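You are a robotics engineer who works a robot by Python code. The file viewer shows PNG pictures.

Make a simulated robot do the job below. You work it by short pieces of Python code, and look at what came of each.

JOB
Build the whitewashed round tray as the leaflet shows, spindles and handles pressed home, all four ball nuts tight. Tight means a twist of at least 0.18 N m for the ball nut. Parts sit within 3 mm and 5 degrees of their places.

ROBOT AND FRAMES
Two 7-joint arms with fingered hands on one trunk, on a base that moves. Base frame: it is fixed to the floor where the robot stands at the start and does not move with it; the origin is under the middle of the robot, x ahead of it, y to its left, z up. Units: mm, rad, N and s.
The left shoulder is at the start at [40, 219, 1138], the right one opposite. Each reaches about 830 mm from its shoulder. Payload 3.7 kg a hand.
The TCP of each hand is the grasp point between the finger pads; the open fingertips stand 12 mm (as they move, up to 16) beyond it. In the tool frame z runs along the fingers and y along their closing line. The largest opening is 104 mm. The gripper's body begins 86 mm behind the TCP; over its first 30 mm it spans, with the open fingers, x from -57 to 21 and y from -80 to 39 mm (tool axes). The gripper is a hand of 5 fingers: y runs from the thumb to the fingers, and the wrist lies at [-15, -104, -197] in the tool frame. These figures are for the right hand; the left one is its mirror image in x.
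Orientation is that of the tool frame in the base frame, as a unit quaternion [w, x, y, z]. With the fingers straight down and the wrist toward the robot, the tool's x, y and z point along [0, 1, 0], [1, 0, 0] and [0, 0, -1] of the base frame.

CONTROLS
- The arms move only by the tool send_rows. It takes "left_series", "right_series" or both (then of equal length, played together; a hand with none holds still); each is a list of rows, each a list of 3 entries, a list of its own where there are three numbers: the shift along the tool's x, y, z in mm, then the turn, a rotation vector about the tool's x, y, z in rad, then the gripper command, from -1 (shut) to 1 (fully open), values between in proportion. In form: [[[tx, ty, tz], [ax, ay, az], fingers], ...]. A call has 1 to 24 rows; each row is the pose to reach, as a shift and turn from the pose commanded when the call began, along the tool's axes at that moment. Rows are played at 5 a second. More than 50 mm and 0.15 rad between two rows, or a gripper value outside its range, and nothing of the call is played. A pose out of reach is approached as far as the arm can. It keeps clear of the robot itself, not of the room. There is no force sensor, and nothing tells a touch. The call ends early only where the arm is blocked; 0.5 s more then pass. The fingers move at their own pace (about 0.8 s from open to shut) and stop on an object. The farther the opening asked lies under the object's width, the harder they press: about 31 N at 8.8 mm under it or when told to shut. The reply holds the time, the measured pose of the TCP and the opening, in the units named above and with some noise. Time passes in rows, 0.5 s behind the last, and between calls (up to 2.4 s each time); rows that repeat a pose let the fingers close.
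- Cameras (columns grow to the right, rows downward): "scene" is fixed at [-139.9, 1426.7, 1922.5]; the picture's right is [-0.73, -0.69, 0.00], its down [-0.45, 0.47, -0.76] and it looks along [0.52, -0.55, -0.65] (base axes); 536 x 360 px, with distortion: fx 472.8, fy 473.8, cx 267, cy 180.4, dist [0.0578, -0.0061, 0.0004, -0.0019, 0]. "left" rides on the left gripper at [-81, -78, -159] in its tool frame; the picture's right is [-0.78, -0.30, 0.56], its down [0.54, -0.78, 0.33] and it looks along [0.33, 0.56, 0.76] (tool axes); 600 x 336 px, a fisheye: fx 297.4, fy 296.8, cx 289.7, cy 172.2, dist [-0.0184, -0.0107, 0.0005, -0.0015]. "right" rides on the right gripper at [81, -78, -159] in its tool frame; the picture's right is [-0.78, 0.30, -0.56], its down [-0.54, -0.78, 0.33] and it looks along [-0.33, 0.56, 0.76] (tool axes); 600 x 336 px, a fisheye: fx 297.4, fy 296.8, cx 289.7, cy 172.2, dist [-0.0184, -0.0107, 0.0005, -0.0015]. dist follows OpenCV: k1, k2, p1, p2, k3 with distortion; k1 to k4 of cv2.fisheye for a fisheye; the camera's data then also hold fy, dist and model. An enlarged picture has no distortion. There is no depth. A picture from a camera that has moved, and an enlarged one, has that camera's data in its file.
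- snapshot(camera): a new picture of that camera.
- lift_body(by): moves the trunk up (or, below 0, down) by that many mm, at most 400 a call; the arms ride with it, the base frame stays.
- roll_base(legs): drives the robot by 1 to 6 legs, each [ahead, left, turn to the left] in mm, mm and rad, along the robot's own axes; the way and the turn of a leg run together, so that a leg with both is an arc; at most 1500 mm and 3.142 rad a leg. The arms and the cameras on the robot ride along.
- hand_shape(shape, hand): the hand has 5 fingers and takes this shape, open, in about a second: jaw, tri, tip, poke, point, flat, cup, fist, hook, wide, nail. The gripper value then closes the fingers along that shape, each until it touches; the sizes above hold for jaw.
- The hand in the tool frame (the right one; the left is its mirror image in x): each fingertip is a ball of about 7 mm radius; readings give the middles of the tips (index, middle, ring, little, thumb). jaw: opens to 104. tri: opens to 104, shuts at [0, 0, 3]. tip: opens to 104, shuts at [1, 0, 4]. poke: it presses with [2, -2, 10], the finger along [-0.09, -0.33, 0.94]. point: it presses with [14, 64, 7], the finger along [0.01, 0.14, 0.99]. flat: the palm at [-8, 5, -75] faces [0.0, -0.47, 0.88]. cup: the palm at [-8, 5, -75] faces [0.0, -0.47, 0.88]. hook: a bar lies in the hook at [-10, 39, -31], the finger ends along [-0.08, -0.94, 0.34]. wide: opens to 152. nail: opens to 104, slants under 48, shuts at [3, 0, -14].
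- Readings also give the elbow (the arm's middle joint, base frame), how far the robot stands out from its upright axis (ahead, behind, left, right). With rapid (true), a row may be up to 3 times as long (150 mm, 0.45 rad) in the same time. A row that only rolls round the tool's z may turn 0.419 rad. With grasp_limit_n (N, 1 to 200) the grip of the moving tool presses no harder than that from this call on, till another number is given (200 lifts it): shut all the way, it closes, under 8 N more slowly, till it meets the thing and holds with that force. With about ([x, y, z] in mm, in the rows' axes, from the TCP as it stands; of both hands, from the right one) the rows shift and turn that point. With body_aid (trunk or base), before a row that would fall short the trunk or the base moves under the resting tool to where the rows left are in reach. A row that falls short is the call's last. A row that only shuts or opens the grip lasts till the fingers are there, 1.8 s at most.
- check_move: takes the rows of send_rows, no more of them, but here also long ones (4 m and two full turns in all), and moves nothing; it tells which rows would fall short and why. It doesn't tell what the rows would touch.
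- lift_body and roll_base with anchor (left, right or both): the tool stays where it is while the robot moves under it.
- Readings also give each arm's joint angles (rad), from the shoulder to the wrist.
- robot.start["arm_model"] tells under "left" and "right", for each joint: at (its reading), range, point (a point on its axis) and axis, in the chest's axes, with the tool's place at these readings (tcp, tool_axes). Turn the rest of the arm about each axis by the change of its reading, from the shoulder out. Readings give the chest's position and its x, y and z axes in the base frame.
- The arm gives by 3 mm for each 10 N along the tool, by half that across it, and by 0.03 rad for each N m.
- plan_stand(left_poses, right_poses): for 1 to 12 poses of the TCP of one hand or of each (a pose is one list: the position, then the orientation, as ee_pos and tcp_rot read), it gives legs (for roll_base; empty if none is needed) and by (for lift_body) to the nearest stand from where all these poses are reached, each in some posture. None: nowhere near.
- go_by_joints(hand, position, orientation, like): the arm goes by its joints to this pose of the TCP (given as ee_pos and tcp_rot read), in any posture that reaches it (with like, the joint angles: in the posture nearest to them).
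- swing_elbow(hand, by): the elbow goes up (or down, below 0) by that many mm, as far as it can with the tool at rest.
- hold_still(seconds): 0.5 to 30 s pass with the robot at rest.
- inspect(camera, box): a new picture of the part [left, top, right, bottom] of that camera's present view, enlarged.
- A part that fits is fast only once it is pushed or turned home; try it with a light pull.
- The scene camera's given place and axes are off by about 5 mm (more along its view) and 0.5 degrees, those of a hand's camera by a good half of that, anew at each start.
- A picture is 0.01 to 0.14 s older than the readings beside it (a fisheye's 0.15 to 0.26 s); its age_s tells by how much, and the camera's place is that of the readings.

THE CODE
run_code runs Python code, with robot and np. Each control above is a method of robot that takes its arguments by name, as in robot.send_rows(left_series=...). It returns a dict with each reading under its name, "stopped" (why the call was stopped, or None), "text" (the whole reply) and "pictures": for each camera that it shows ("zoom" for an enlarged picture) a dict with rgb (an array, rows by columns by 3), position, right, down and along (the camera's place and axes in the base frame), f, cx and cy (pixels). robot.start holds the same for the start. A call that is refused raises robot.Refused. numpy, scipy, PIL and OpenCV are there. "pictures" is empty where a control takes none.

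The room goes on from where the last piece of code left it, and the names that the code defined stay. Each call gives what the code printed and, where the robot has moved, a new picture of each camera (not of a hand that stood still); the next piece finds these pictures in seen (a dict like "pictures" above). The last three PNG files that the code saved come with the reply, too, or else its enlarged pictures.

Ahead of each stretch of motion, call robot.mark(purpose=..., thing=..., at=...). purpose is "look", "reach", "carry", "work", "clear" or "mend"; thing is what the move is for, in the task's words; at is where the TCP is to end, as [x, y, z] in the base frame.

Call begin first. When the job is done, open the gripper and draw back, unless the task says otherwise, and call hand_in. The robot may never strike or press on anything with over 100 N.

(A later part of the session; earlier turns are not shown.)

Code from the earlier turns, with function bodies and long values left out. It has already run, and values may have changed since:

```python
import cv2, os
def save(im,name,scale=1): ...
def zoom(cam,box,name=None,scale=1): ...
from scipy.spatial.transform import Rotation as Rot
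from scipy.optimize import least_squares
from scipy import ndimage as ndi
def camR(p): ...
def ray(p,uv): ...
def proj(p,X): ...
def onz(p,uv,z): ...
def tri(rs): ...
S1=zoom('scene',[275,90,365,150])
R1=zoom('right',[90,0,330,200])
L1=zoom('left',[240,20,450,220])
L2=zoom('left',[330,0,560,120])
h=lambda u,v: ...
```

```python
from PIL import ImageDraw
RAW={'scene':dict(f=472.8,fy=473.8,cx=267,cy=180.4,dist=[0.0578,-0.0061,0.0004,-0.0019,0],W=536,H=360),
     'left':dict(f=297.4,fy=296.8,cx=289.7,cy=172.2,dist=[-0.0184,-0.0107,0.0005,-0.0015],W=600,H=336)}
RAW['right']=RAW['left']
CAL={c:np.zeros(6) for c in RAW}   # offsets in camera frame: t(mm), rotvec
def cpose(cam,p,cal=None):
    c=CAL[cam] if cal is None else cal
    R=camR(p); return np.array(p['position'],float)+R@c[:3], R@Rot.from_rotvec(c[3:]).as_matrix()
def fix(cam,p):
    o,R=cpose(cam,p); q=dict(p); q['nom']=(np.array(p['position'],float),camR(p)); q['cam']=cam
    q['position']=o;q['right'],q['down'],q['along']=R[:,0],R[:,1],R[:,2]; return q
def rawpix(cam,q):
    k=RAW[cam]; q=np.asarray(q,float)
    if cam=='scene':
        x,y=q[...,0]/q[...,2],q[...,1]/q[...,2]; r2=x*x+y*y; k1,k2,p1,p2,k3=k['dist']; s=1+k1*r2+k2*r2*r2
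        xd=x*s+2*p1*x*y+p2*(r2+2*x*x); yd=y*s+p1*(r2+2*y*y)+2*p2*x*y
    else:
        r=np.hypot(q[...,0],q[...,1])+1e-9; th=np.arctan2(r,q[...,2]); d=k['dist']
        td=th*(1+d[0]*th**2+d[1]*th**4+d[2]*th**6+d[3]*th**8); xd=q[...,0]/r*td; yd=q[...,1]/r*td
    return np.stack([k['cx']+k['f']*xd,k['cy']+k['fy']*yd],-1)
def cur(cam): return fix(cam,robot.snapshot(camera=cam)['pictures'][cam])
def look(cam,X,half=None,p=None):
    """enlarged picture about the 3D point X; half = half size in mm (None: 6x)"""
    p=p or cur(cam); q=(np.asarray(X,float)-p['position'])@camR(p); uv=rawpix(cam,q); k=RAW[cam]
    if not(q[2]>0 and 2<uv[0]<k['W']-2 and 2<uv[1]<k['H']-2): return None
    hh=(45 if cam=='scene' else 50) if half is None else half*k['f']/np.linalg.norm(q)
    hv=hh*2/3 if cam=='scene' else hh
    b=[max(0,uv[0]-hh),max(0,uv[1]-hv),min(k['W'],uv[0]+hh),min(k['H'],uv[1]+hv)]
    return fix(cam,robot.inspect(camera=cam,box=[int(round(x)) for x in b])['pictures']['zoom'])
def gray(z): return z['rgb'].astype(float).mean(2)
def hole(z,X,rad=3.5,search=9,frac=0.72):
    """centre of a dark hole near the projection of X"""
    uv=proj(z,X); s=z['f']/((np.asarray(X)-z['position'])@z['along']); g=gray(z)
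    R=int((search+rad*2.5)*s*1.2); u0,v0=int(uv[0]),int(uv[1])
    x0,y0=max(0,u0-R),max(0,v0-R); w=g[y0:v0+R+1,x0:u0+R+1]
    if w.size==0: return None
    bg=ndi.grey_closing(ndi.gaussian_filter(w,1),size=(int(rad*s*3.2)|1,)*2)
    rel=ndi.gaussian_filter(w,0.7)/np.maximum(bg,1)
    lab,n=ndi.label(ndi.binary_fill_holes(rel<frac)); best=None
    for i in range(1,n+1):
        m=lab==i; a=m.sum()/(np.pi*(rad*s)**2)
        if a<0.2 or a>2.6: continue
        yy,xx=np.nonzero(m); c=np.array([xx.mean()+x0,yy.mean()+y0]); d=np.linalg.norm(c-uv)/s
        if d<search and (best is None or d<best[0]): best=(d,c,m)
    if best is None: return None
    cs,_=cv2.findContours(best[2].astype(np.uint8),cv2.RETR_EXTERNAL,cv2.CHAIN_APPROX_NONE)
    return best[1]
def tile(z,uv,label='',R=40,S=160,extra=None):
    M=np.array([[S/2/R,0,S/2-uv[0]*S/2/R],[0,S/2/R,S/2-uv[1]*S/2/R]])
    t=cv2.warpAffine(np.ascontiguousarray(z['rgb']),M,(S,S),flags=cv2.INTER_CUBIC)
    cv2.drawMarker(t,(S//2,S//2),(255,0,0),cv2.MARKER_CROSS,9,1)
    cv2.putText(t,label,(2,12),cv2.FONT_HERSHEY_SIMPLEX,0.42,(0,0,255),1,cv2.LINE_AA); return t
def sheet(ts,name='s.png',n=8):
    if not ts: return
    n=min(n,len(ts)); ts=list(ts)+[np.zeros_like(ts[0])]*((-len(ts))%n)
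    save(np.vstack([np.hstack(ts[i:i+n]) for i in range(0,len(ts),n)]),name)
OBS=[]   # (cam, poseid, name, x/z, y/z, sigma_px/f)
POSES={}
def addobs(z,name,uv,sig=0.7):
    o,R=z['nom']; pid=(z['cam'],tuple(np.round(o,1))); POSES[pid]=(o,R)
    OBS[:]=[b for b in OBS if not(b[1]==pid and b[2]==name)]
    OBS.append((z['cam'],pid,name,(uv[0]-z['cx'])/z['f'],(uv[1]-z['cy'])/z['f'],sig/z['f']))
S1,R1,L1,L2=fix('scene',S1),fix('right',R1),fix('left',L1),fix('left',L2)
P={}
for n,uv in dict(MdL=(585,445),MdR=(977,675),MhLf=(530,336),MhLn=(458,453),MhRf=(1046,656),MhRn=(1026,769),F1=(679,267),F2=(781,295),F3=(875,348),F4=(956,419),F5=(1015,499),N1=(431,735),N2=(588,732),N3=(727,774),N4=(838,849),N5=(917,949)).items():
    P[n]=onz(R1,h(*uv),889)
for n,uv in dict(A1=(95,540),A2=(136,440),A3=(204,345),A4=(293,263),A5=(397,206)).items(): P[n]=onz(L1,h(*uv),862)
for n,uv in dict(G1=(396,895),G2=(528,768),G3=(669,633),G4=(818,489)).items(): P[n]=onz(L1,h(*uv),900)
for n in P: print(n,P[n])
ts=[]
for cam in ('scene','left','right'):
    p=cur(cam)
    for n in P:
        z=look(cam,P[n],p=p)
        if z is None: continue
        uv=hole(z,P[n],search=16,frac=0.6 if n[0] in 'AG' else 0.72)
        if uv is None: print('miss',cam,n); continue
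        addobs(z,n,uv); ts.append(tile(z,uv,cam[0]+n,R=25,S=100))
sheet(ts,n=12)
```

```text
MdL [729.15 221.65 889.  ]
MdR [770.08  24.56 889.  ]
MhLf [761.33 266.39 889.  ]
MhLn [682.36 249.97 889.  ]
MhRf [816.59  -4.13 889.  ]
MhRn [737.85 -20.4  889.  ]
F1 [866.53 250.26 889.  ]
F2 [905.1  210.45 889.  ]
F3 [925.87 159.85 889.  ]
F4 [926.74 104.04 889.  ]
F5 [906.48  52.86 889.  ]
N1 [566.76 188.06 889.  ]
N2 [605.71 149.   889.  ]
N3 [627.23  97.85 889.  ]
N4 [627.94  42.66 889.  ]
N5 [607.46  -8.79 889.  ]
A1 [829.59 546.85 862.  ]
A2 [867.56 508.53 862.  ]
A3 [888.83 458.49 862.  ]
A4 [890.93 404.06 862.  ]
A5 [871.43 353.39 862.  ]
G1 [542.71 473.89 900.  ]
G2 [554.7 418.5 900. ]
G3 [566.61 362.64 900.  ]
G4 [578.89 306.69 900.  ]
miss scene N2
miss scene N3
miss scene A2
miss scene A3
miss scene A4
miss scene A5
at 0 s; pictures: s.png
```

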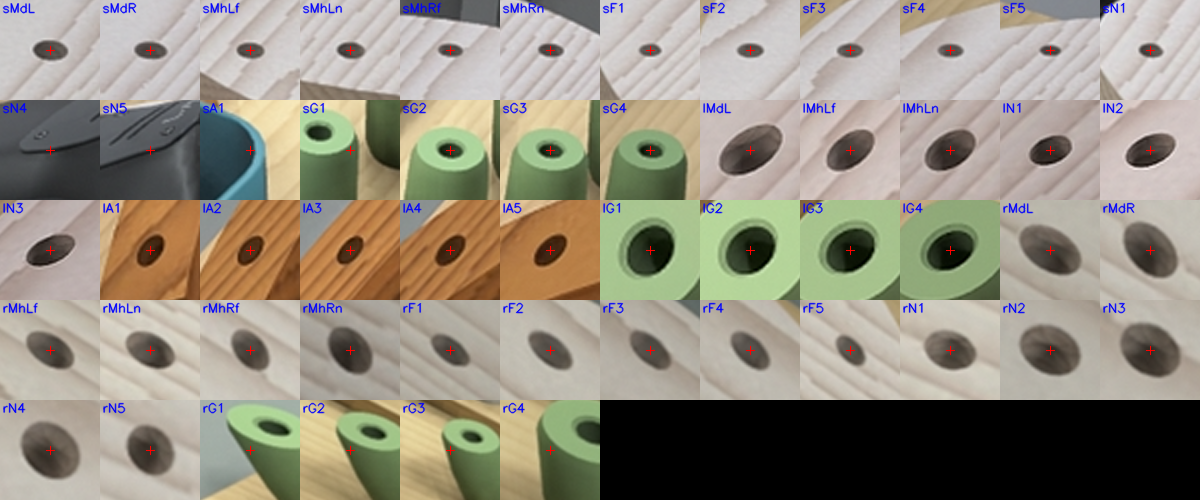

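```python
def drop(cam,*names): OBS[:]=[b for b in OBS if not(b[0]==cam and b[2] in names)]
drop('scene','N4','N5','A1','G1'); drop('right','G1','G2','G3','G4')
for n in ['MdR','MhRf','MhRn','F1','F2','F3','F4','F5','N4','N5']:
    uv=hole(L2,P[n],search=14)
    if uv is not None: addobs(L2,n,uv,0.5)
    else: print('miss',n)
SAMEZ=[['MdL','MdR','MhLf','MhLn','MhRf','MhRn','F1','F2','F3','F4','F5','N1','N2','N3','N4','N5'],['A1','A2','A3','A4','A5'],['G1','G2','G3','G4']]
EXTRA=[]  # functions of the point dict giving residuals
PN={}
from scipy.sparse import lil_matrix
def bundle(verbose=True,pn=(0.35,0.0015)):
    names=sorted({b[2] for b in OBS}); ni={n:i for i,n in enumerate(names)}
    pids=[p for p in POSES if p[0]!='scene' and any(b[1]==p for b in OBS)]; pi={p:i for i,p in enumerate(pids)}
    cams=['scene','left','right']; nP=len(pids)
    x0=np.concatenate([CAL[c] for c in cams]+[PN.get(p,np.zeros(6)) for p in pids]+[P[n] for n in names])
    ci=np.array([cams.index(b[0]) for b in OBS]); pp=np.array([pi.get(b[1],nP) for b in OBS]); nn=np.array([ni[b[2]] for b in OBS])
    O=np.array([POSES[b[1]][0] for b in OBS]); RR=np.array([POSES[b[1]][1] for b in OBS]); xy=np.array([b[3:5] for b in OBS]); sg=np.array([b[5] for b in OBS])
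    cs=np.array([[4,4,8,.007,.007,.007]]+[[2.5,2.5,3.5,.004,.004,.004]]*2); ps=np.array([pn[0]]*3+[pn[1]]*3)
    P0=np.array([P[n] for n in names])
    def res(x):
        c=x[:18].reshape(3,6); d=np.vstack([x[18:18+6*nP].reshape(-1,6),np.zeros(6)]); X=x[18+6*nP:].reshape(-1,3)
        e=c[ci]+d[pp]
        q=np.einsum('nji,nj->ni',RR,X[nn]-O)-e[:,:3]; q=Rot.from_rotvec(-e[:,3:]).apply(q)
        r=[((q[:,:2]/q[:,2:]-xy)/sg[:,None]).ravel(),(c/cs).ravel(),(d[:-1]/ps).ravel(),((X-P0)/200).ravel()]
        for g in SAMEZ:
            zz=np.array([X[ni[n],2] for n in g if n in ni])
            if len(zz)>1: r.append((zz-zz.mean())/0.1)
        D={n:X[i] for n,i in ni.items()}
        for f in EXTRA: r.append(np.atleast_1d(f(D)))
        return np.concatenate(r)
    s=least_squares(res,x0,loss='soft_l1',f_scale=2.5,x_scale='jac'); x=s.x
    for i,c in enumerate(cams): CAL[c]=x[6*i:6*i+6].copy()
    for p,i in pi.items(): PN[p]=x[18+6*i:24+6*i].copy()
    X=x[18+6*nP:].reshape(-1,3)
    for n,i in ni.items(): P[n]=X[i].copy()
    r=res(x)[:2*len(OBS)].reshape(-1,2); e=np.linalg.norm(r,axis=1)
    C=np.linalg.pinv(s.jac.T@s.jac); sd=np.sqrt(np.diag(C))
    global SD; SD={n:sd[18+6*nP+3*i:21+6*nP+3*i] for n,i in ni.items()}
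    if verbose:
        for i,c in enumerate(cams): print(c,CAL[c][:3],CAL[c][3:]*1000,'+-',sd[6*i:6*i+3],sd[6*i+3:6*i+6]*1000)
        print('rms',np.sqrt((e**2).mean()).round(2),'bad',[(OBS[i][0],pi.get(OBS[i][1]),OBS[i][2],e[i].round(1)) for i in np.nonzero(e>3.5)[0]])
bundle()
for n in P: print(n,P[n],SD[n])
save(np.zeros((8,8,3)),'s.png')
```

```text
scene [1.07 2.   3.64] [-3.91 -1.81 -0.78] +- [3.46 3.24 7.25] [1.71 2.24 2.25]
left [-4.82 -1.4  -1.35] [ 3.31 -4.1   4.05] +- [2.31 1.86 2.39] [2.55 2.52 2.4 ]
right [-0.2   3.17  3.36] [ 0.16  0.24 -3.45] +- [2.11 2.29 2.71] [2.43 2.86 2.6 ]
rms 0.24 bad []
MdL [730.23 219.94 881.78] [3.29 2.53 3.23]
MdR [772.07  21.48 881.78] [3.65 3.07 3.23]
MhLf [762.   264.88 881.77] [3.41 2.53 3.23]
MhLn [683.2  248.42 881.79] [3.08 2.44 3.23]
MhRf [819.28  -7.06 881.78] [3.91 3.24 3.23]
MhRn [740.46 -23.59 881.78] [3.55 3.2  3.23]
F1 [867.69 248.78 881.78] [3.92 2.72 3.23]
F2 [907.01 209.13 881.77] [4.15 2.83 3.23]
F3 [928.54 157.89 881.78] [4.31 2.94 3.23]
F4 [929.61 102.12 881.78] [4.37 3.07 3.23]
F5 [909.35  50.32 881.79] [4.31 3.18 3.23]
N1 [567.   185.74 881.79] [2.7  2.38 3.23]
N2 [606.24 146.16 881.78] [2.85 2.5  3.23]
N3 [627.83  94.93 881.78] [2.96 2.66 3.23]
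N4 [628.8   39.27 881.78] [3.01 2.84 3.23]
N5 [608.65 -12.8  881.78] [2.99 3.02 3.23]
A1 [834.13 549.49 868.38] [67.58 23.29 50.14]
A2 [872.43 510.95 868.38] [72.5  18.39 50.14]
A3 [893.5  460.79 868.38] [75.2  12.07 50.14]
A4 [894.1  406.45 868.38] [75.28  5.51 50.14]
A5 [874.33 355.74 868.38] [72.74  3.21 50.14]
G1 [552.23 480.19 896.47] [2.55 2.43 3.09]
G2 [564.15 423.05 896.47] [2.58 2.33 3.09]
G3 [576.19 365.91 896.47] [2.63 2.29 3.09]
G4 [588.2  308.76 896.47] [2.7  2.3  3.09]
at 0 s; pictures: s.png
```

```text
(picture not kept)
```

```python
ts=[]
for cam in ('scene','right'):
    p=cur(cam)
    for n in ['A2','A3','A4','A5','G1','G2','G3','G4']:
        X=P[n].copy()
        if n[0]=='A': X=onz(look('left',P[n]),proj(look('left',P[n]),P[n]),857)
        z=look(cam,X,p=p)
        if z is None: continue
        uv=hole(z,X,search=12 if n[0]=='A' else 4,frac=0.6)
        if uv is None: print('miss',cam,n); continue
        addobs(z,n,uv); ts.append(tile(z,uv,cam[0]+n,R=25,S=100))
sheet(ts,n=12)
bundle(); print(P['A3'])
def ortho(z,zz,x0,x1,y0,y1,s=2,grid=50):
    # picture up = +x, left = +y
    xs=np.arange(x1,x0,-1/s); ys=np.arange(y1,y0,-1/s); Y,X=np.meshgrid(ys,xs)
    W=np.stack([X,Y,np.full_like(X,zz)],-1)
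    if 'dist' in z: uv=rawpix(z['cam'],(W-z['position'])@camR(z))
    else: uv=proj(z,W)
    im=cv2.remap(np.ascontiguousarray(z['rgb']),uv[...,0].astype(np.float32),uv[...,1].astype(np.float32),cv2.INTER_CUBIC)
    if grid:
        for x in range(int(np.ceil(x0/grid)*grid),int(x1),grid):
            v=int(round((x1-x)*s)); cv2.line(im,(0,v),(8,v),(255,0,0),1); cv2.putText(im,str(x),(9,v+4),0,0.35,(255,0,0),1,cv2.LINE_AA)
            for y in range(int(np.ceil(y0/grid)*grid),int(y1),grid): cv2.drawMarker(im,(int(round((y1-y)*s)),v),(255,0,0),cv2.MARKER_CROSS,5,1)
        for y in range(int(np.ceil(y0/grid)*grid),int(y1),grid):
            u=int(round((y1-y)*s)); cv2.putText(im,str(y),(u-10,10),0,0.35,(255,0,0),1,cv2.LINE_AA)
    return im
SA=fix('scene',zoom('scene',[120,80,410,300]))
save(ortho(SA,842,350,1100,-200,1250,s=0.9,grid=100),'a.png')
SB=fix('scene',zoom('scene',[195,180,325,290])); save(SB['rgb'],'b.png',2)
```

```text
scene [0.61 2.16 4.62] [-3.95 -1.31 -1.39] +- [3.36 3.14 7.11] [1.57 2.07 2.02]
left [-4.75 -1.27 -1.41] [ 3.1  -3.97  3.97] +- [2.26 1.82 2.34] [2.38 2.24 2.3 ]
right [-0.04  3.23  3.19] [ 0.06 -0.23 -3.99] +- [2.07 2.28 2.64] [2.38 2.44 2.49]
rms 0.25 bad []
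[907.86 463.1  858.37]
at 0 s; pictures: s.png, a.png, b.png
```

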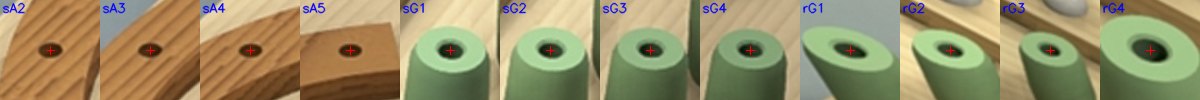

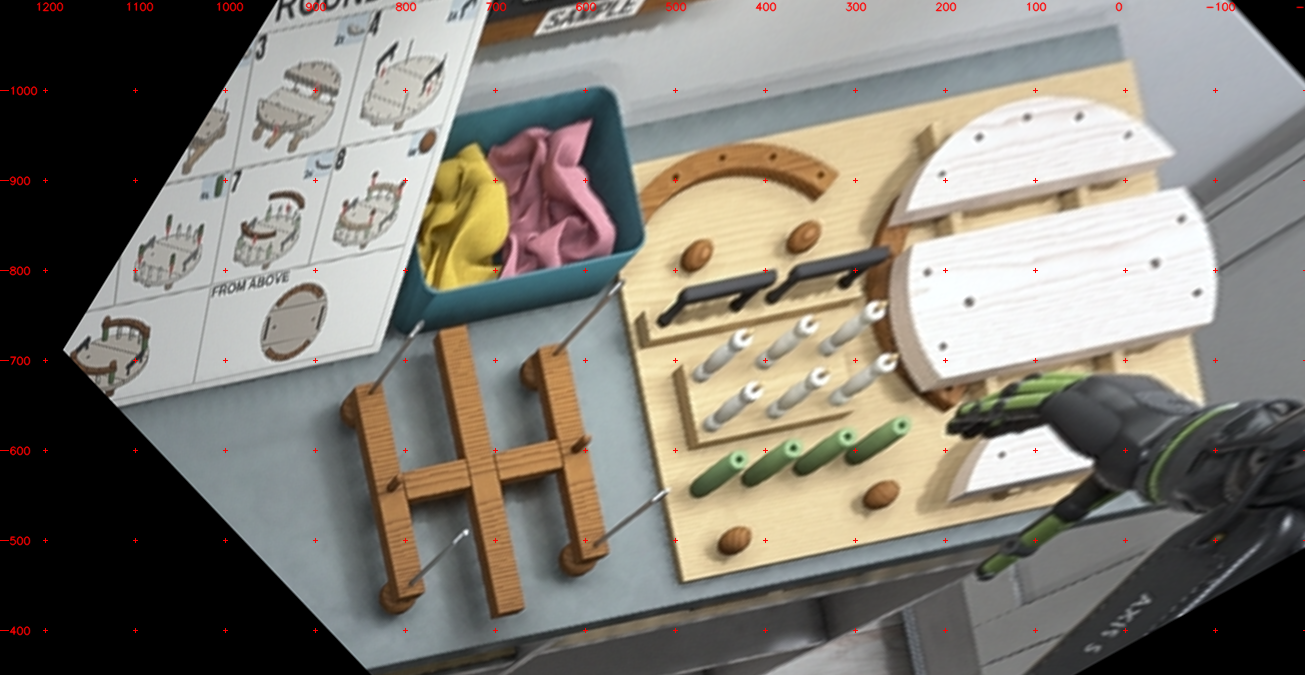

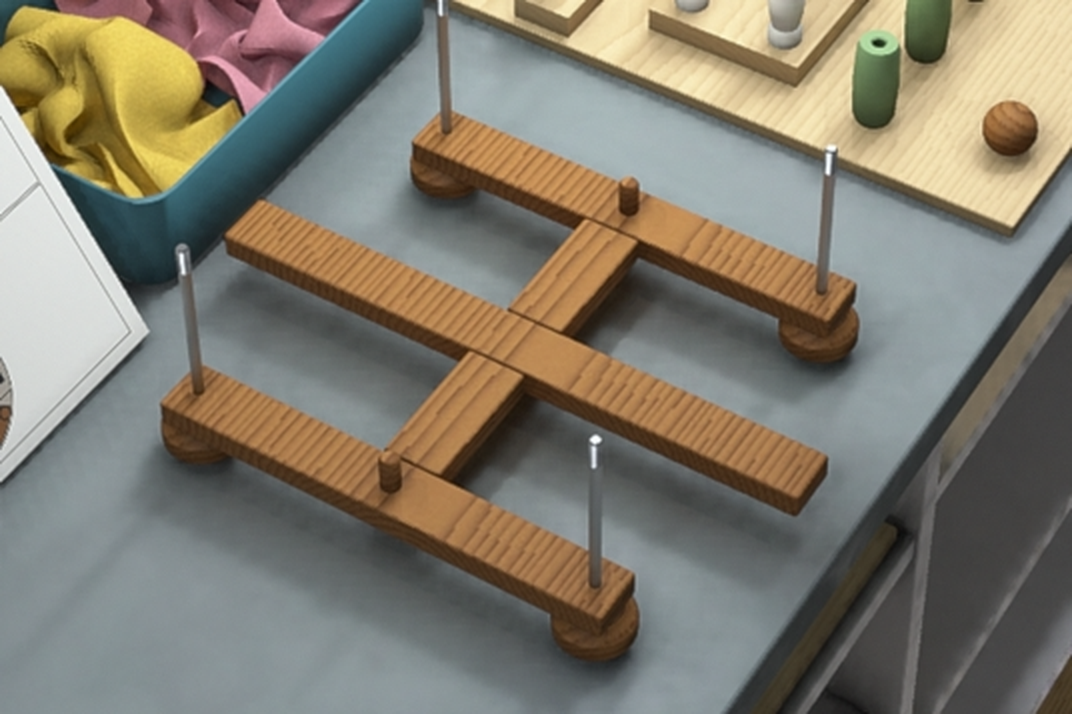

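```python
TH=np.arctan2(P['MdR'][0]-P['MdL'][0],P['MdL'][1]-P['MdR'][1]); print('deg',np.degrees(TH))
U=np.array([np.cos(TH),np.sin(TH),0]);V=np.array([-np.sin(TH),np.cos(TH),0]);Z=np.array([0,0,1.])
def uvz(X): X=np.asarray(X,float); return np.array([X@U,X@V,X[2]])
def xyz(u,v,z): return u*U+v*V+z*Z
def refix(z):
    q=dict(z); o,R=z['nom']; q['position']=o;q['right'],q['down'],q['along']=R[:,0],R[:,1],R[:,2]; return fix(z['cam'],q)
S1,R1,L1,L2,SA,SB=[refix(z) for z in (S1,R1,L1,L2,SA,SB)]
zt=P['MdL'][2]
for n in P: print(n,uvz(P[n]))
print('corners S1')
for uv in [(258,540),(678,681),(1053,243),(663,125),(161,503),(570,98)]: print(uvz(onz(S1,h(*uv),zt)))
print('corners R1')
for uv in [(401,497),(1020,830),(249,744),(989,1044),(568,241),(1070,576)]: print(uvz(onz(R1,h(*uv),zt)))
def ortho(z,zz,u0,u1,v0,v1,s=2,grid=50):
    us=np.arange(u1,u0,-1/s); vs=np.arange(v1,v0,-1/s); B,A=np.meshgrid(vs,us)
    W=A[...,None]*U+B[...,None]*V+zz*Z
    uv=rawpix(z['cam'],(W-z['position'])@camR(z)) if 'dist' in z else proj(z,W)
    im=cv2.remap(np.ascontiguousarray(z['rgb']),uv[...,0].astype(np.float32),uv[...,1].astype(np.float32),cv2.INTER_CUBIC)
    if grid:
        for x in range(int(np.ceil(u0/grid)*grid),int(u1),grid):
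            v=int(round((u1-x)*s)); cv2.putText(im,str(x),(2,v+4),0,0.35,(255,0,0),1,cv2.LINE_AA)
            for y in range(int(np.ceil(v0/grid)*grid),int(v1),grid): cv2.drawMarker(im,(int(round((v1-y)*s)),v),(255,0,0),cv2.MARKER_CROSS,5,1)
        for y in range(int(np.ceil(v0/grid)*grid),int(v1),grid):
            u=int(round((v1-y)*s)); cv2.putText(im,str(y),(u-10,10),0,0.35,(255,0,0),1,cv2.LINE_AA)
    return im
save(ortho(R1,zt,520,1020,-250,200,s=2),'a.png')
for zz in (860,865,870,875):
    q=[onz(SB,h(*uv),zz) for uv in [(198,390),(446,128),(595,583),(822,289),(390,485),(629,208)]]
    print(zz,[uvz(x)[:2] for x in q],np.linalg.norm(q[4]-q[5]),np.linalg.norm(q[0]-q[1]),np.linalg.norm(q[0]-q[2]))
```

```text
deg 11.923200782038947
MdL [759.52  64.52 881.81]
MdR [ 759.52 -138.26  881.82]
MhLf [799.85 101.93 881.81]
MhLn [719.41 102.07 881.82]
MhRf [ 799.79 -175.88  881.82]
MhRn [ 719.33 -175.84  881.81]
F1 [899.85  64.42 881.81]
F2 [930.1   17.53 881.81]
F3 [940.59 -37.02 881.81]
F4 [930.13 -91.79 881.81]
F5 [ 899.66 -138.28  881.82]
N1 [592.85  64.71 881.82]
N2 [623.06  17.89 881.81]
N3 [633.61 -36.68 881.81]
N4 [623.09 -91.36 881.81]
N5 [ 592.64 -138.16  881.81]
A1 [943.3  367.1  858.37]
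A2 [973.52 320.33 858.37]
A3 [983.95 265.55 858.37]
A4 [973.3  210.92 858.37]
A5 [942.74 164.22 858.37]
G1 [639.24 355.76 896.42]
G2 [639.13 297.42 896.42]
G3 [639.07 239.06 896.42]
G4 [638.97 180.65 896.42]
corners S1
[832.23 111.99 881.81]
[686.09 110.02 881.81]
[ 685.82 -183.45  881.81]
[ 832.71 -183.45  881.81]
[868.57 110.31 881.81]
[ 868.72 -182.75  881.81]
corners R1
[685.52 110.22 881.81]
[ 681.44 -178.87  881.81]
[561.78 109.11 881.81]
[ 562.67 -181.99  881.81]
[869.79 108.8  881.81]
[ 869.88 -182.67  881.81]
860 [array([811.35, 696.11]), array([811.76, 489.25]), array([597.97, 695.99]), array([597.77, 489.34]), array([704.33, 696.85]), array([704.01, 490.27])] 206.57599760992537 206.86484516538107 213.38359908184626
865 [array([808.27, 699.55]), array([808.68, 493.66]), array([595.89, 699.43]), array([595.69, 493.75]), array([701.75, 700.28]), array([701.43, 494.68])] 205.5996129580685 205.88709527107966 212.37503819620568
870 [array([805.18, 702.98]), array([805.59, 498.07]), array([593.81, 702.86]), array([593.62, 498.16]), array([699.17, 703.71]), array([698.85, 499.09])] 204.62322830621122 204.90934537677853 211.36647731056496
875 [array([802.09, 706.41]), array([802.5 , 502.48]), array([591.74, 706.3 ]), array([591.54, 502.57]), array([696.59, 707.14]), array([696.27, 503.49])] 203.64684365435423 203.9315954824773 210.35791642492438
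at 0 s; pictures: a.png
```

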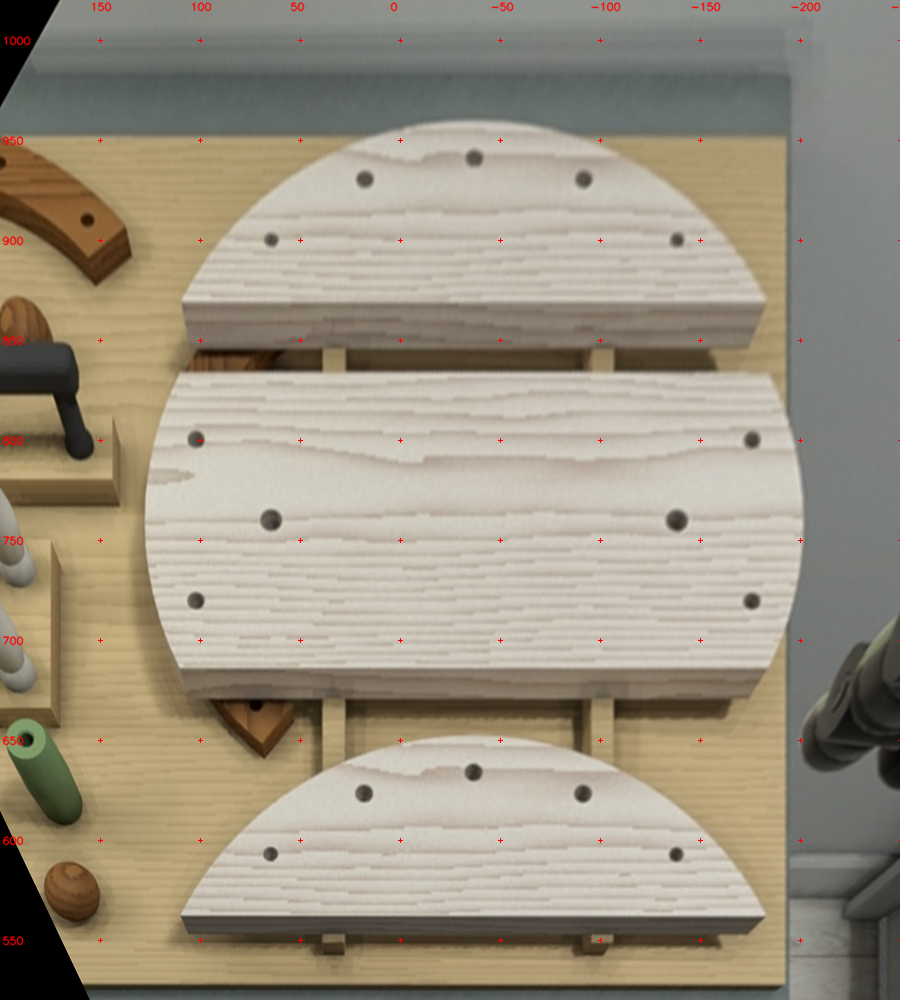

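```python
AM=robot.start['arm_model']
def skew(a): return np.array([[0,-a[2],a[1]],[a[2],0,-a[0]],[-a[1],a[0],0]])
ARM={}
for s in ('left','right'):
    m=AM[s]; ax=np.array(m['axis'],float); ax/=np.linalg.norm(ax,axis=1)[:,None]
    Rt=np.array(m['tool_axes'],float).T; u_,_,v_=np.linalg.svd(Rt)
    ARM[s]=dict(q0=np.array(m['at']),lo=np.array(m['range'])[:,0],hi=np.array(m['range'])[:,1],pt=np.array(m['point'],float),ax=ax,K=[skew(a) for a in ax],p=np.array(m['tcp'],float),R=u_@v_)
def fk(s,q):
    a=ARM[s]; R=np.eye(3); t=np.zeros(3); pts=[];axs=[]
    for i in range(7):
        pts.append(R@a['pt'][i]+t); axs.append(R@a['ax'][i]); d=q[i]-a['q0'][i]; K=a['K'][i]
        Ri=np.eye(3)+np.sin(d)*K+(1-np.cos(d))*K@K
        t=R@(a['pt'][i]-Ri@a['pt'][i])+t; R=R@Ri
    return R@a['p']+t,R@a['R'],np.array(pts),np.array(axs)
def ik(s,p,R,q,it=80,marg=0.03,center=0.05):
    a=ARM[s]; q=np.array(q,float); mid=(a['lo']+a['hi'])/2; hw=(a['hi']-a['lo'])/2
    for k in range(it):
        pc,Rc,pts,axs=fk(s,q); e=np.r_[(p-pc)/300,Rot.from_matrix(R@Rc.T).as_rotvec()]
        J=np.vstack([np.cross(axs,pc-pts).T/300,axs.T]); Ji=J.T@np.linalg.inv(J@J.T+1e-3*np.eye(6))
        dq=Ji@e
        if k<it-12: dq=dq+(np.eye(7)-Ji@J)@(-center*8*((q-mid)/hw)**5)
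        n=np.abs(dq).max(); dq*=min(1,0.4/max(n,1e-9)); q=np.clip(q+dq,a['lo']+marg,a['hi']-marg)
    pc,Rc,pts,axs=fk(s,q); err=np.linalg.norm(p-pc)+200*np.linalg.norm(Rot.from_matrix(R@Rc.T).as_rotvec())
    return q,err,pts
def Rdown(psi):
    """fingers down, thumb-to-fingers line at angle psi from the counter's normal"""
    y=np.cos(psi)*U+np.sin(psi)*V; z=-Z; return np.array([np.cross(y,z),y,z]).T
def tochest(p,R,bu,bv,hd=0,cz=1136):
    Rb=Rot.from_rotvec([0,0,TH+hd]).as_matrix(); return Rb.T@(p-xyz(bu,bv,cz)),Rb.T@R
seedR=np.array([0.6,0.8,-0.4,1.5,1.2,-1.4,0.6]); 
def sweep(s,tu,tv,tz,bu,bv,cz=1136,hd=0):
    q,e,_=ik(s,*tochest(xyz(tu,tv,tz),Rdown(0),bu,bv,hd,cz),ARM[s]['q0'],it=120)
    if e>3: return 'no0'
    out=[]
    for sg in (-1,1):
        qq=q.copy(); last=0
        for d in range(15,271,15):
            qq,e,_=ik(s,*tochest(xyz(tu,tv,tz),Rdown(np.radians(sg*d)),bu,bv,hd,cz),qq,it=40)
            if e>3: break
            last=sg*d
        out.append(last)
    return out,q
for cz in (1136,1225):
  for du in (400,500,600,700):
    print(cz,du,[(dv,sweep('right',du,dv,885,0,0,cz)[0]) for dv in (-500,-350,-200,0,150,300)])
```

```text
1136 400 [(-500, [-150, 135]), (-350, [-105, 210]), (-200, [-90, 240]), (0, [-75, 240]), (150, [-30, 165]), (300, 'n')]
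1136 500 [(-500, [-150, 90]), (-350, [-135, 135]), (-200, [-120, 180]), (0, [-105, 165]), (150, [-30, 120]), (300, 'n')]
1136 600 [(-500, [-105, 30]), (-350, [-120, 75]), (-200, [-105, 105]), (0, [-60, 90]), (150, [0, 60]), (300, 'n')]
1136 700 [(-500, 'n'), (-350, [-60, 30]), (-200, [-60, 45]), (0, [-15, 30]), (150, 'n'), (300, 'n')]
1225 400 [(-500, [-150, 165]), (-350, [-105, 210]), (-200, [-90, 240]), (0, [-75, 240]), (150, [-30, 150]), (300, 'n')]
1225 500 [(-500, [-150, 75]), (-350, [-135, 165]), (-200, [-120, 195]), (0, [-105, 150]), (150, [-15, 105]), (300, 'n')]
1225 600 [(-500, [-90, 30]), (-350, [-105, 75]), (-200, [-105, 90]), (0, [-60, 90]), (150, [0, 60]), (300, 'n')]
1225 700 [(-500, 'n'), (-350, [-45, 15]), (-200, [-45, 30]), (0, [0, 15]), (150, 'n'), (300, 'n')]
at 0 s; pictures: none, as the robot has not moved
```

```python
SC=fix('scene',zoom('scene',[290,130,536,360])); save(SC['rgb'],'a.png',2)
save(robot.snapshot(camera='scene')['pictures']['scene']['rgb'],'b.png',2.5)
def quat(R): q=Rot.from_matrix(R).as_quat(); q=np.r_[q[3],q[:3]]; return [float(x) for x in q]
def pose(p,R): return [float(x) for x in p]+quat(R)
for nm,p in [('far plank',xyz(914,-37,880)),('railA',xyz(984,265,855)),('mid',xyz(759,-37,880))]:
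    print(nm,robot.plan_stand(right_poses=[pose(p,Rdown(0))])['text'])
```

```text
far plank legs: [[225.0, 75.0, 0.0], [0.0, 0.0, 0.524]]
by: 0.0
railA legs: [[225.0, 225.0, 0.0], [0.0, 0.0, 1.047]]
by: 0.0
mid legs: [[150.0, 150.0, 0.0]]
by: 0.0
at 0 s; pictures: scene, a.png, b.png
```

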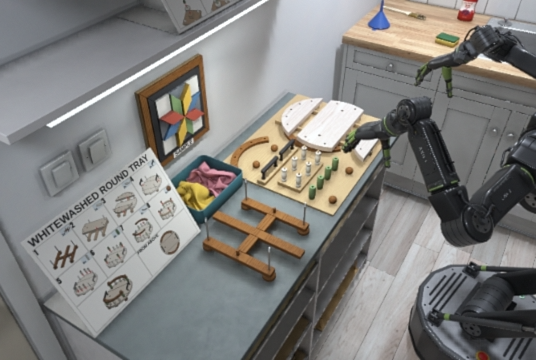

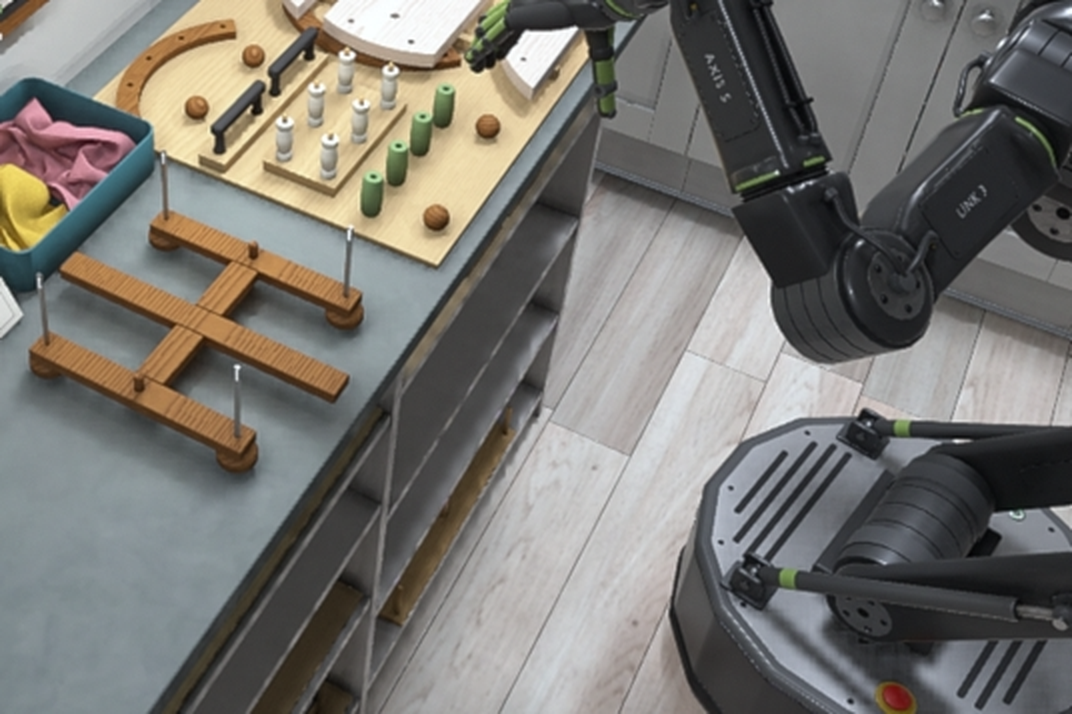

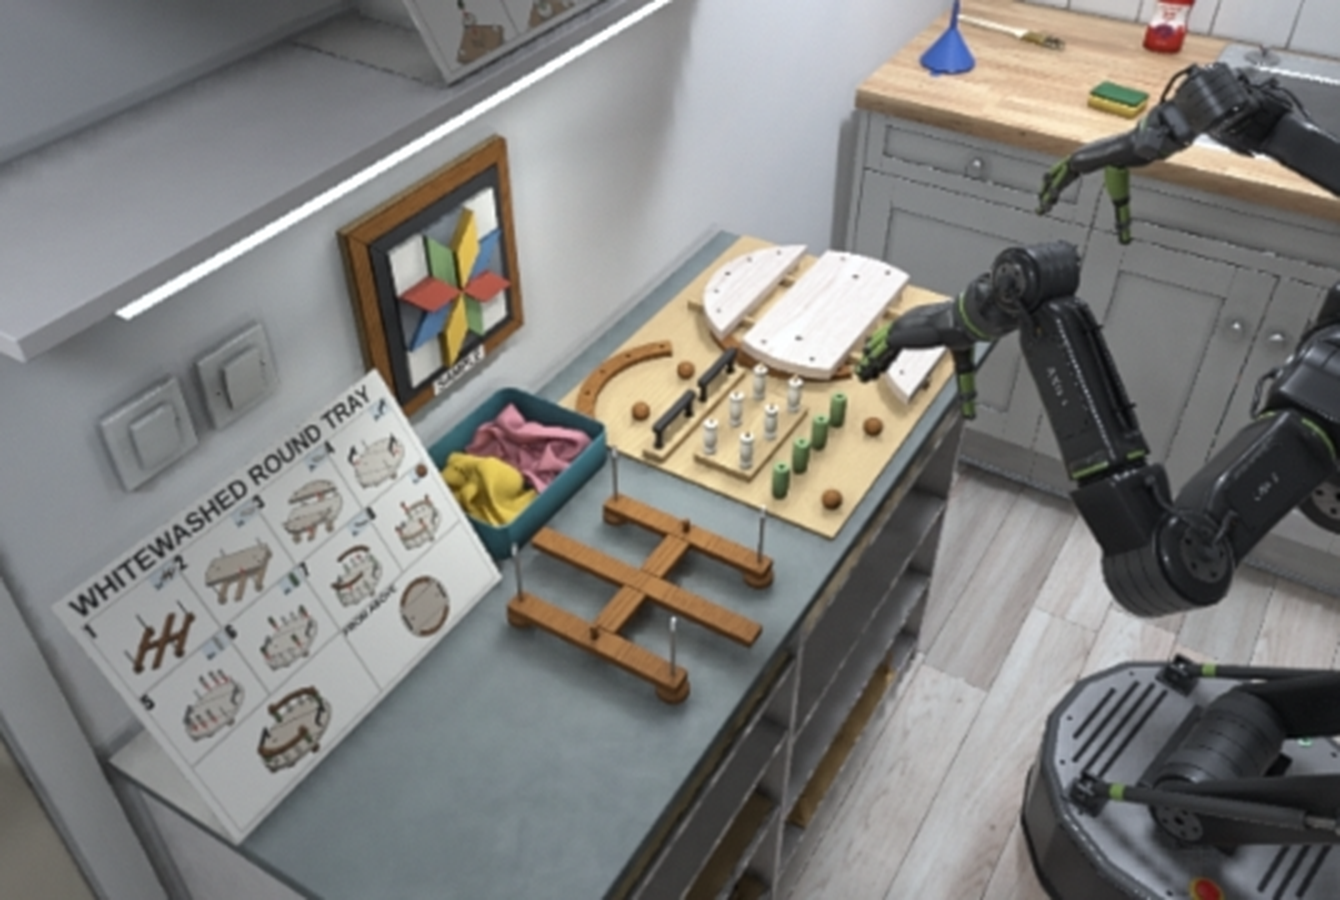

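```python
SC=refix(SC)
def onu(p,uv,u):
    o,d=ray(p,uv); return o+d*(u-o@U)/(d@U)
SF=fix('scene',zoom('scene',[0,0,536,360])); save(SF['rgb'],'a.png',2)
print('counter edge',[uvz(onz(SC,h(*x),840)) for x in [(130,680),(330,432),(500,205)]])
print('cabinet foot',[uvz(onz(SC,h(*x),0)) for x in [(540,412),(400,620),(355,700)]])
for zz in (0,100,200,280): print('base',zz,[onz(SC,h(*x),zz)[:2] for x in [(672,610),(680,550),(700,510),(712,478),(745,440),(800,420),(690,690),(700,560),(720,620),(770,690)]])
print('wall',uvz(onz(R1,h(1100,460),840)),uvz(onz(R1,h(700,180),840)))
RB=fix('right',zoom('right',[0,230,200,336])); save(RB['rgb'],'b.png',1)
LB=fix('left',zoom('left',[420,150,600,336])); save(LB['rgb'],'c.png',1)
```

```text
counter edge [array([551.87, 934.75, 840.  ]), array([536.14, 633.76, 840.  ]), array([528.54, 266.29, 840.  ])]
cabinet foot [array([ 554.15, -200.1 ,    0.  ]), array([577.16, 269.76,   0.  ]), array([574.1 , 415.31,   0.  ])]
base 0 [array([229.97,  95.61]), array([275.32,  -3.76]), array([290.85, -89.81]), array([ 308.44, -157.4 ]), array([ 308.15, -262.27]), array([ 262.99, -362.27]), array([145.06, 190.16]), array([244.16,  -8.89]), array([170.54,  61.98]), array([ 63.73, 112.97])]
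base 100 [array([210.74, 164.91]), array([253.72,  70.72]), array([268.44, -10.84]), array([285.12, -74.9 ]), array([ 284.84, -174.31]), array([ 242.04, -269.09]), array([130.26, 254.53]), array([224.19,  65.86]), array([154.41, 133.04]), array([ 53.17, 181.37])]
base 200 [array([191.5 , 234.21]), array([232.12, 145.21]), array([246.03,  68.13]), array([261.79,   7.59]), array([261.53, -86.35]), array([ 221.08, -175.92]), array([115.45, 318.9 ]), array([204.21, 140.62]), array([138.27, 204.09]), array([ 42.6 , 249.76])]
base 280 [array([176.12, 289.66]), array([214.84, 204.79]), array([228.11, 131.31]), array([243.13,  73.59]), array([242.88, -15.98]), array([ 204.32, -101.38]), array([103.61, 370.4 ]), array([188.24, 200.42]), array([125.36, 260.94]), array([ 34.15, 304.48])]
wall [1051.38 -213.17  840.  ] [1038.63   80.13  840.  ]
at 0 s; pictures: a.png, b.png, c.png
```

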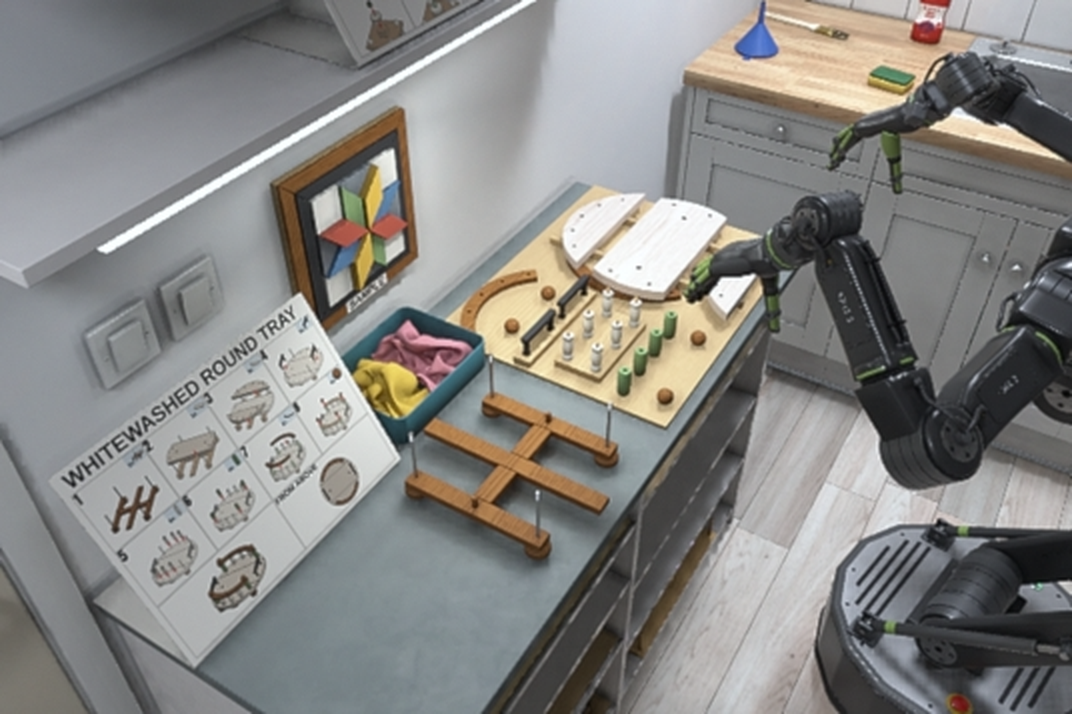

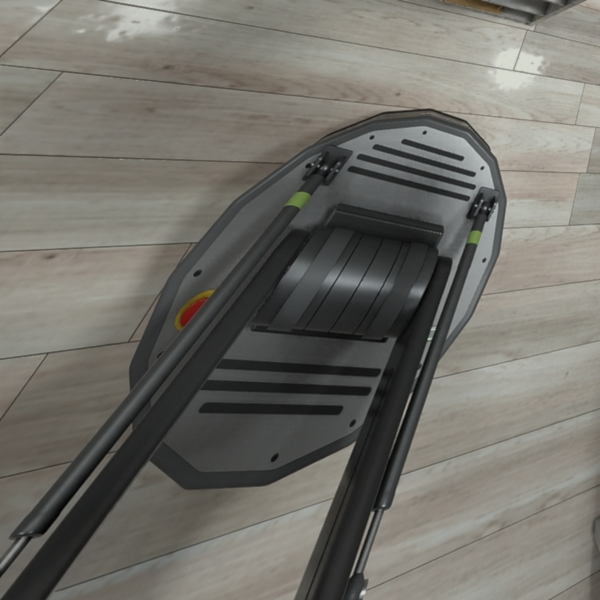

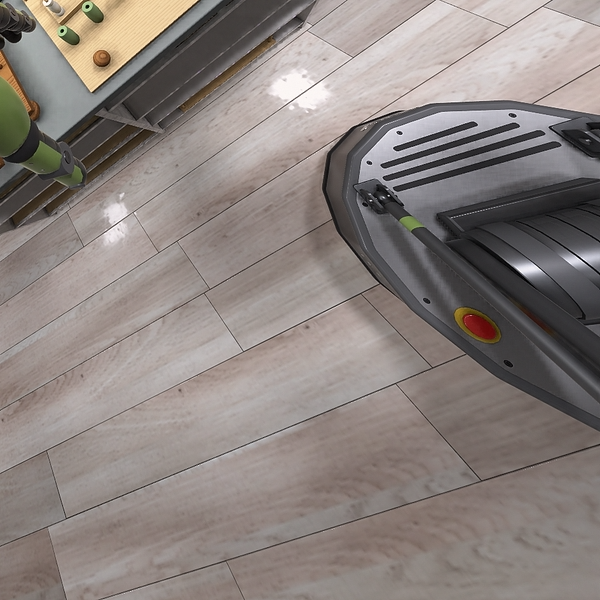

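```python
for zz in (0,60,120,240):
    print(zz,'RB',[onz(RB,x,zz)[:2] for x in [(350,125),(385,113),(420,109),(455,117),(485,142)]])
    print(zz,'LB',[onz(LB,x,zz)[:2] for x in [(400,111),(360,124),(330,152),(322,185),(335,228)]])
print(tri([ray(RB,(425,132)),ray(LB,(399,132))]),tri([ray(RB,(372,138)),ray(LB,(370,162))]),tri([ray(SC,h(722,541)),ray(LB,(370,162))]))
print('cab foot LB',[uvz(onz(LB,x,0)) for x in [(305,28),(165,132),(20,230)]],'RB',[uvz(onz(RB,x,0)) for x in [(535,22),(440,3)]])
b=[uvz(onu(SF,h(*x),1040)) for x in [(0,138),(235,30)]]; print('shelf back',b)
print('shelf front',[uvz(onz(SF,h(*x),b[0][2])) for x in [(20,270),(360,70),(490,0)]])
print('picture',[uvz(onu(SF,h(*x),1025)) for x in [(272,185),(403,107),(417,258),(325,328)]])
print('counter edge L',[uvz(onz(L1,h(*x),840)) for x in [(1200,720),(745,1130)]],[uvz(onz(R1,h(*x),840)) for x in [(0,800),(990,1150)]])
print('board edge L',[uvz(onz(L1,h(*x),846)) for x in [(1200,655),(578,1197)]])
```

```text
0 RB [array([164.87, 197.26]), array([211.21, 144.25]), array([244.81,  72.7 ]), array([253.76, -25.11]), array([ 218.96, -143.19])]
0 LB [array([251.16, -81.42]), array([254.23,  15.14]), array([213.36, 128.19]), array([143.64, 205.68]), array([ 43.41, 252.1 ])]
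60 RB [array([173.52, 192.54]), array([217.66, 142.04]), array([249.67,  73.87]), array([258.19, -19.31]), array([ 225.04, -131.8 ])]
60 LB [array([253.82, -59.95]), array([256.75,  32.01]), array([217.82, 139.68]), array([151.43, 213.47]), array([ 55.98, 257.68])]
120 RB [array([182.16, 187.81]), array([224.11, 139.82]), array([254.53,  75.04]), array([262.63, -13.51]), array([ 231.12, -120.41])]
120 LB [array([256.49, -38.47]), array([259.27,  48.89]), array([222.29, 151.16]), array([159.22, 221.26]), array([ 68.55, 263.26])]
240 RB [array([199.44, 178.36]), array([237.01, 135.39]), array([264.25,  77.39]), array([271.5 ,  -1.91]), array([243.29, -97.63])]
240 LB [array([261.82,   4.48]), array([264.31,  82.63]), array([231.23, 174.13]), array([174.8 , 236.84]), array([ 93.68, 274.41])]
(array([225.96,  39.06, 242.36]), [0.7, 0.7]) (array([189.92, 126.43, 245.58]), [0.1, 0.1]) (array([189.56, 125.72, 242.47]), [0.1, 0.1])
cab foot LB [array([ 543.56, -198.5 ,    0.  ]), array([550.25, 429.43,   0.  ]), array([ 592.82, 1283.25,    0.  ])] RB [array([ 569.81, -216.01,    0.  ]), array([557.  ,  94.72,   0.  ])]
shelf back [array([1040.  ,  979.34, 1480.55]), array([1040.  ,  665.  , 1481.72])]
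shelf front [array([ 830.09, 1109.96, 1480.55]), array([ 843.05,  673.34, 1480.55]), array([ 838.42,  422.38, 1480.55])]
picture [array([1025.  ,  670.07, 1279.56]), array([1025.  ,  389.8 , 1274.45]), array([1025.  ,  391.18, 1000.04]), array([1025.  ,  624.04, 1007.07])]
counter edge L [array([532.1 , 158.48, 840.  ]), array([527.18, 326.84, 840.  ])] [array([530.76, 166.15, 840.  ]), array([ 531.72, -214.52,  840.  ])]
board edge L [array([543.77, 146.08, 846.  ]), array([543.  , 378.72, 846.  ])]
at 0 s; pictures: none, as the robot has not moved
```

```python
import time,itertools
R_=np.radians
TASK=dict(midP=(759,-37,885,0),midT=(696,607,900,0),midH=(696,607,1000,0),farP=(914,-37,880,0),farT=(815,607,905,0),farH=(815,607,1000,0),nearP=(607,-37,880,0),nearT=(577,607,905,180),nearH=(577,607,1000,180),
 hP=(790,200,890,0),hT1=(696,746,930,90),hT2=(696,468,930,90),railA=(975,265,858,0),railB=(770,130,858,90),railBT=(550,607,960,180),spF=(830,662,930,30),spN=(550,607,930,60),sl=(639,180,880,0))
def stand_eval(bu,bv,hd,cz):
    out={}; a=ARM['right']
    for n,(u,v,z,ps) in TASK.items():
        q=seedR.copy()
        steps=[ps] if ps<60 else [45,ps] if ps<100 else [45,110,ps]
        for s_ in steps: q,e,pts=ik('right',*tochest(xyz(u,v,z),Rdown(R_(s_)),bu,bv,R_(hd),cz),q,it=45)
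        m=np.minimum(q-a['lo'],a['hi']-q); out[n]=(e,m.min(),int(m.argmin()))
    return out
t=time.time()
for bv,hd in itertools.product((330,390,450),(20,30,40)):
    o=stand_eval(238,bv,hd,1160)
    print(bv,hd,'fail',{n:round(x[0]) for n,x in o.items() if x[0]>3},'tight',{n:(round(x[1],2),x[2]) for n,x in o.items() if x[0]<=3 and x[1]<0.3})
print(time.time()-t)
```

```text
330 20 fail {'hT1': 178, 'spF': 16, 'sl': 66} tight {'midT': (np.float64(0.26), 1), 'midH': (np.float64(0.26), 1), 'farT': (np.float64(0.19), 1), 'farH': (np.float64(0.2), 1), 'nearP': (np.float64(0.1), 3), 'nearT': (np.float64(0.08), 1), 'nearH': (np.float64(0.09), 1), 'railBT': (np.float64(0.13), 1)}
330 30 fail {'sl': 154} tight {'nearP': (np.float64(0.1), 3), 'nearH': (np.float64(0.28), 5), 'hT1': (np.float64(0.27), 1)}
330 40 fail {'sl': 185} tight {'nearP': (np.float64(0.14), 3), 'hP': (np.float64(0.21), 3)}
390 20 fail {'sl': 75} tight {'nearP': (np.float64(0.27), 3), 'nearH': (np.float64(0.27), 5), 'hT1': (np.float64(0.24), 1)}
390 30 fail {'sl': 112} tight {'nearP': (np.float64(0.29), 3)}
390 40 fail {'sl': 136} tight {'hP': (np.float64(0.23), 3), 'spN': (np.float64(0.21), 3)}
450 20 fail {'sl': 29} tight {'spN': (np.float64(0.27), 3)}
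450 30 fail {'sl': 56} tight {'spN': (np.float64(0.14), 3)}
450 40 fail {'spN': 12, 'sl': 58} tight {'midT': (np.float64(0.28), 5), 'hP': (np.float64(0.3), 3), 'hT2': (np.float64(0.3), 3)}
10.255406141281128
at 0 s; pictures: none, as the robot has not moved
```

```python
ST={k:v for k,v in robot.start.items()}
def upd(r):
    ST.update({k:v for k,v in r.items() if k not in('pictures',)}); return r
def tcp(s='right'):
    q=ST[s+'_tcp_rot']; return np.array(ST[s+'_ee_pos'],float),Rot.from_quat([q[1],q[2],q[3],q[0]]).as_matrix()
def arc(dx,dy,th):
    Vm=np.array([[np.sin(th),-(1-np.cos(th))],[1-np.cos(th),np.sin(th)]])/th if abs(th)>1e-6 else np.eye(2)
    a=np.linalg.solve(Vm,[dx,dy]); return [float(a[0]),float(a[1]),float(th)]
B=xyz(232,385,0); leg=arc(B[0],B[1],TH+R_(30)); print(B,leg)
robot.mark(purpose='reach',thing='middle plank',at=[float(x) for x in xyz(759,-37,890)])
r=upd(robot.roll_base(legs=[leg])); print(r['text'])
```

```text
[147.45 424.63   0.  ] [296.164054357803, 351.56341144438585, 0.7316978866212412]
clock: 3.4
left_ee_pos: [137.2, 1012.3, 1096.9]
left_tcp_rot: [0.0, 0.409, 0.912, -0.001]
left_opening: 103.5
left_shape: jaw
left_fingertips: [[-5.5, 57.4, 2.4], [11.8, 59.0, 3.6], [27.5, 59.5, -0.1], [42.9, 57.2, -19.4], [-0.2, -58.6, 2.2]]
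left_joint angles: [0.094, 1.463, 0.562, 1.957, 1.491, -1.614, 0.326]
left_elbow: [-166.8, 863.3, 1113.7]
right_ee_pos: [454.7, 717.9, 1111.3]
right_tcp_rot: [0.001, 0.408, 0.913, -0.001]
right_opening: 103.6
right_shape: jaw
right_fingertips: [[6.5, 58.7, 3.0], [-10.2, 58.9, 3.6], [-28.1, 59.6, 0.4], [-43.2, 57.1, -18.9], [0.0, -59.0, 2.4]]
right_joint angles: [1.696, 0.201, -1.112, 1.873, 1.141, -2.012, 1.454]
right_elbow: [586.7, 458.9, 1186.2]
trunk travel left (down, up): [-375.0, 96.0]
robot x, y, heading: [148.8, 420.6, 0.73]
stands out: [501.0, 360.0, 602.0, 327.0]
chest position: [149.0, 424.9, 1137.6]
chest axes: [[0.7462, 0.6657, -0.0013], [-0.6657, 0.7462, -0.0023], [-0.0005, 0.0026, 1.0]]
at 3 s; pictures: scene, right, left
```

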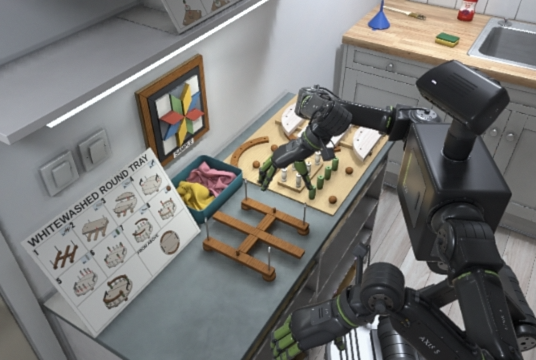

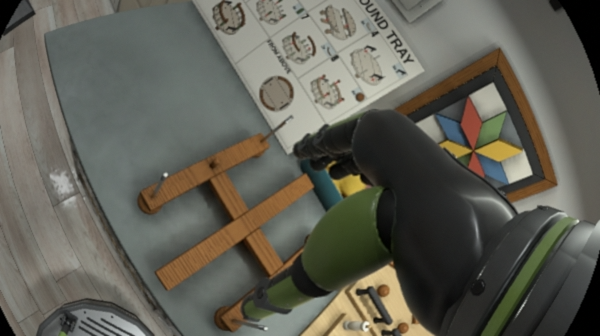

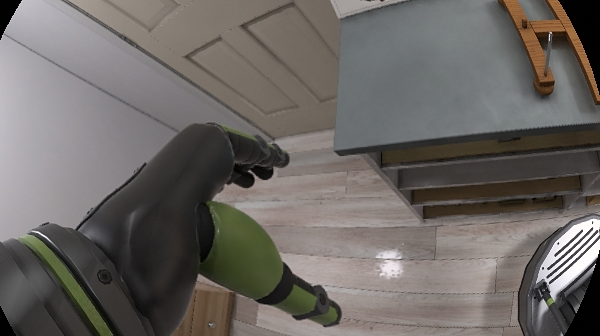

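```python
for n,(u,v) in dict(RfL=(799,709),RfR=(799,507),RnL=(590,709),RnR=(590,507)).items(): P[n]=xyz(u,v,968)
P['DL']=xyz(694,709,895);P['DR']=xyz(694,507,895)
KEEP={}
def gtile(z,uv,label,R=40,S=240,step=10):
    """tile with a pixel scale: ticks every `step` source px about the centre"""
    uv=np.round(uv); t=tile(z,uv,label,R,S); k=S/2/R
    for i in range(-int(R//step),int(R//step)+1):
        c=int(round(S/2+i*step*k)); cv2.line(t,(c,S-5),(c,S),(255,0,0),1); cv2.line(t,(0,c),(5,c),(255,0,0),1)
    return t
def views(cams,names,R=40,S=240,n=5,name='s.png',half=None):
    global TL; TL=[]; ts=[]
    for cam in cams:
        p=cur(cam)
        for nm in names:
            z=look(cam,P[nm],half=half,p=p)
            if z is None: continue
            uv=np.round(proj(z,P[nm])); RR=R if cam!='scene' else R*0.5
            TL.append((z,nm,uv,RR,S,n)); ts.append(gtile(z,uv,f'{len(ts)} {cam[0]} {nm}',RR,S))
    sheet(ts,name,n)
def pick(i,x,y,sig=0.8,name=None):
    """x,y in sheet pixels"""
    z,nm,uv,RR,S,n=TL[i]; x-=(i%n)*S; y-=(i//n)*S
    assert 0<=x<S and 0<=y<S
    p=uv+(np.array([x,y])-S/2)*2*RR/S; addobs(z,name or nm,p,sig); return p
views(['scene','right','left'],['RfL','RfR','RnL','RnR','DL','DR'],R=60)
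```

```text
at 3 s; pictures: s.png
```

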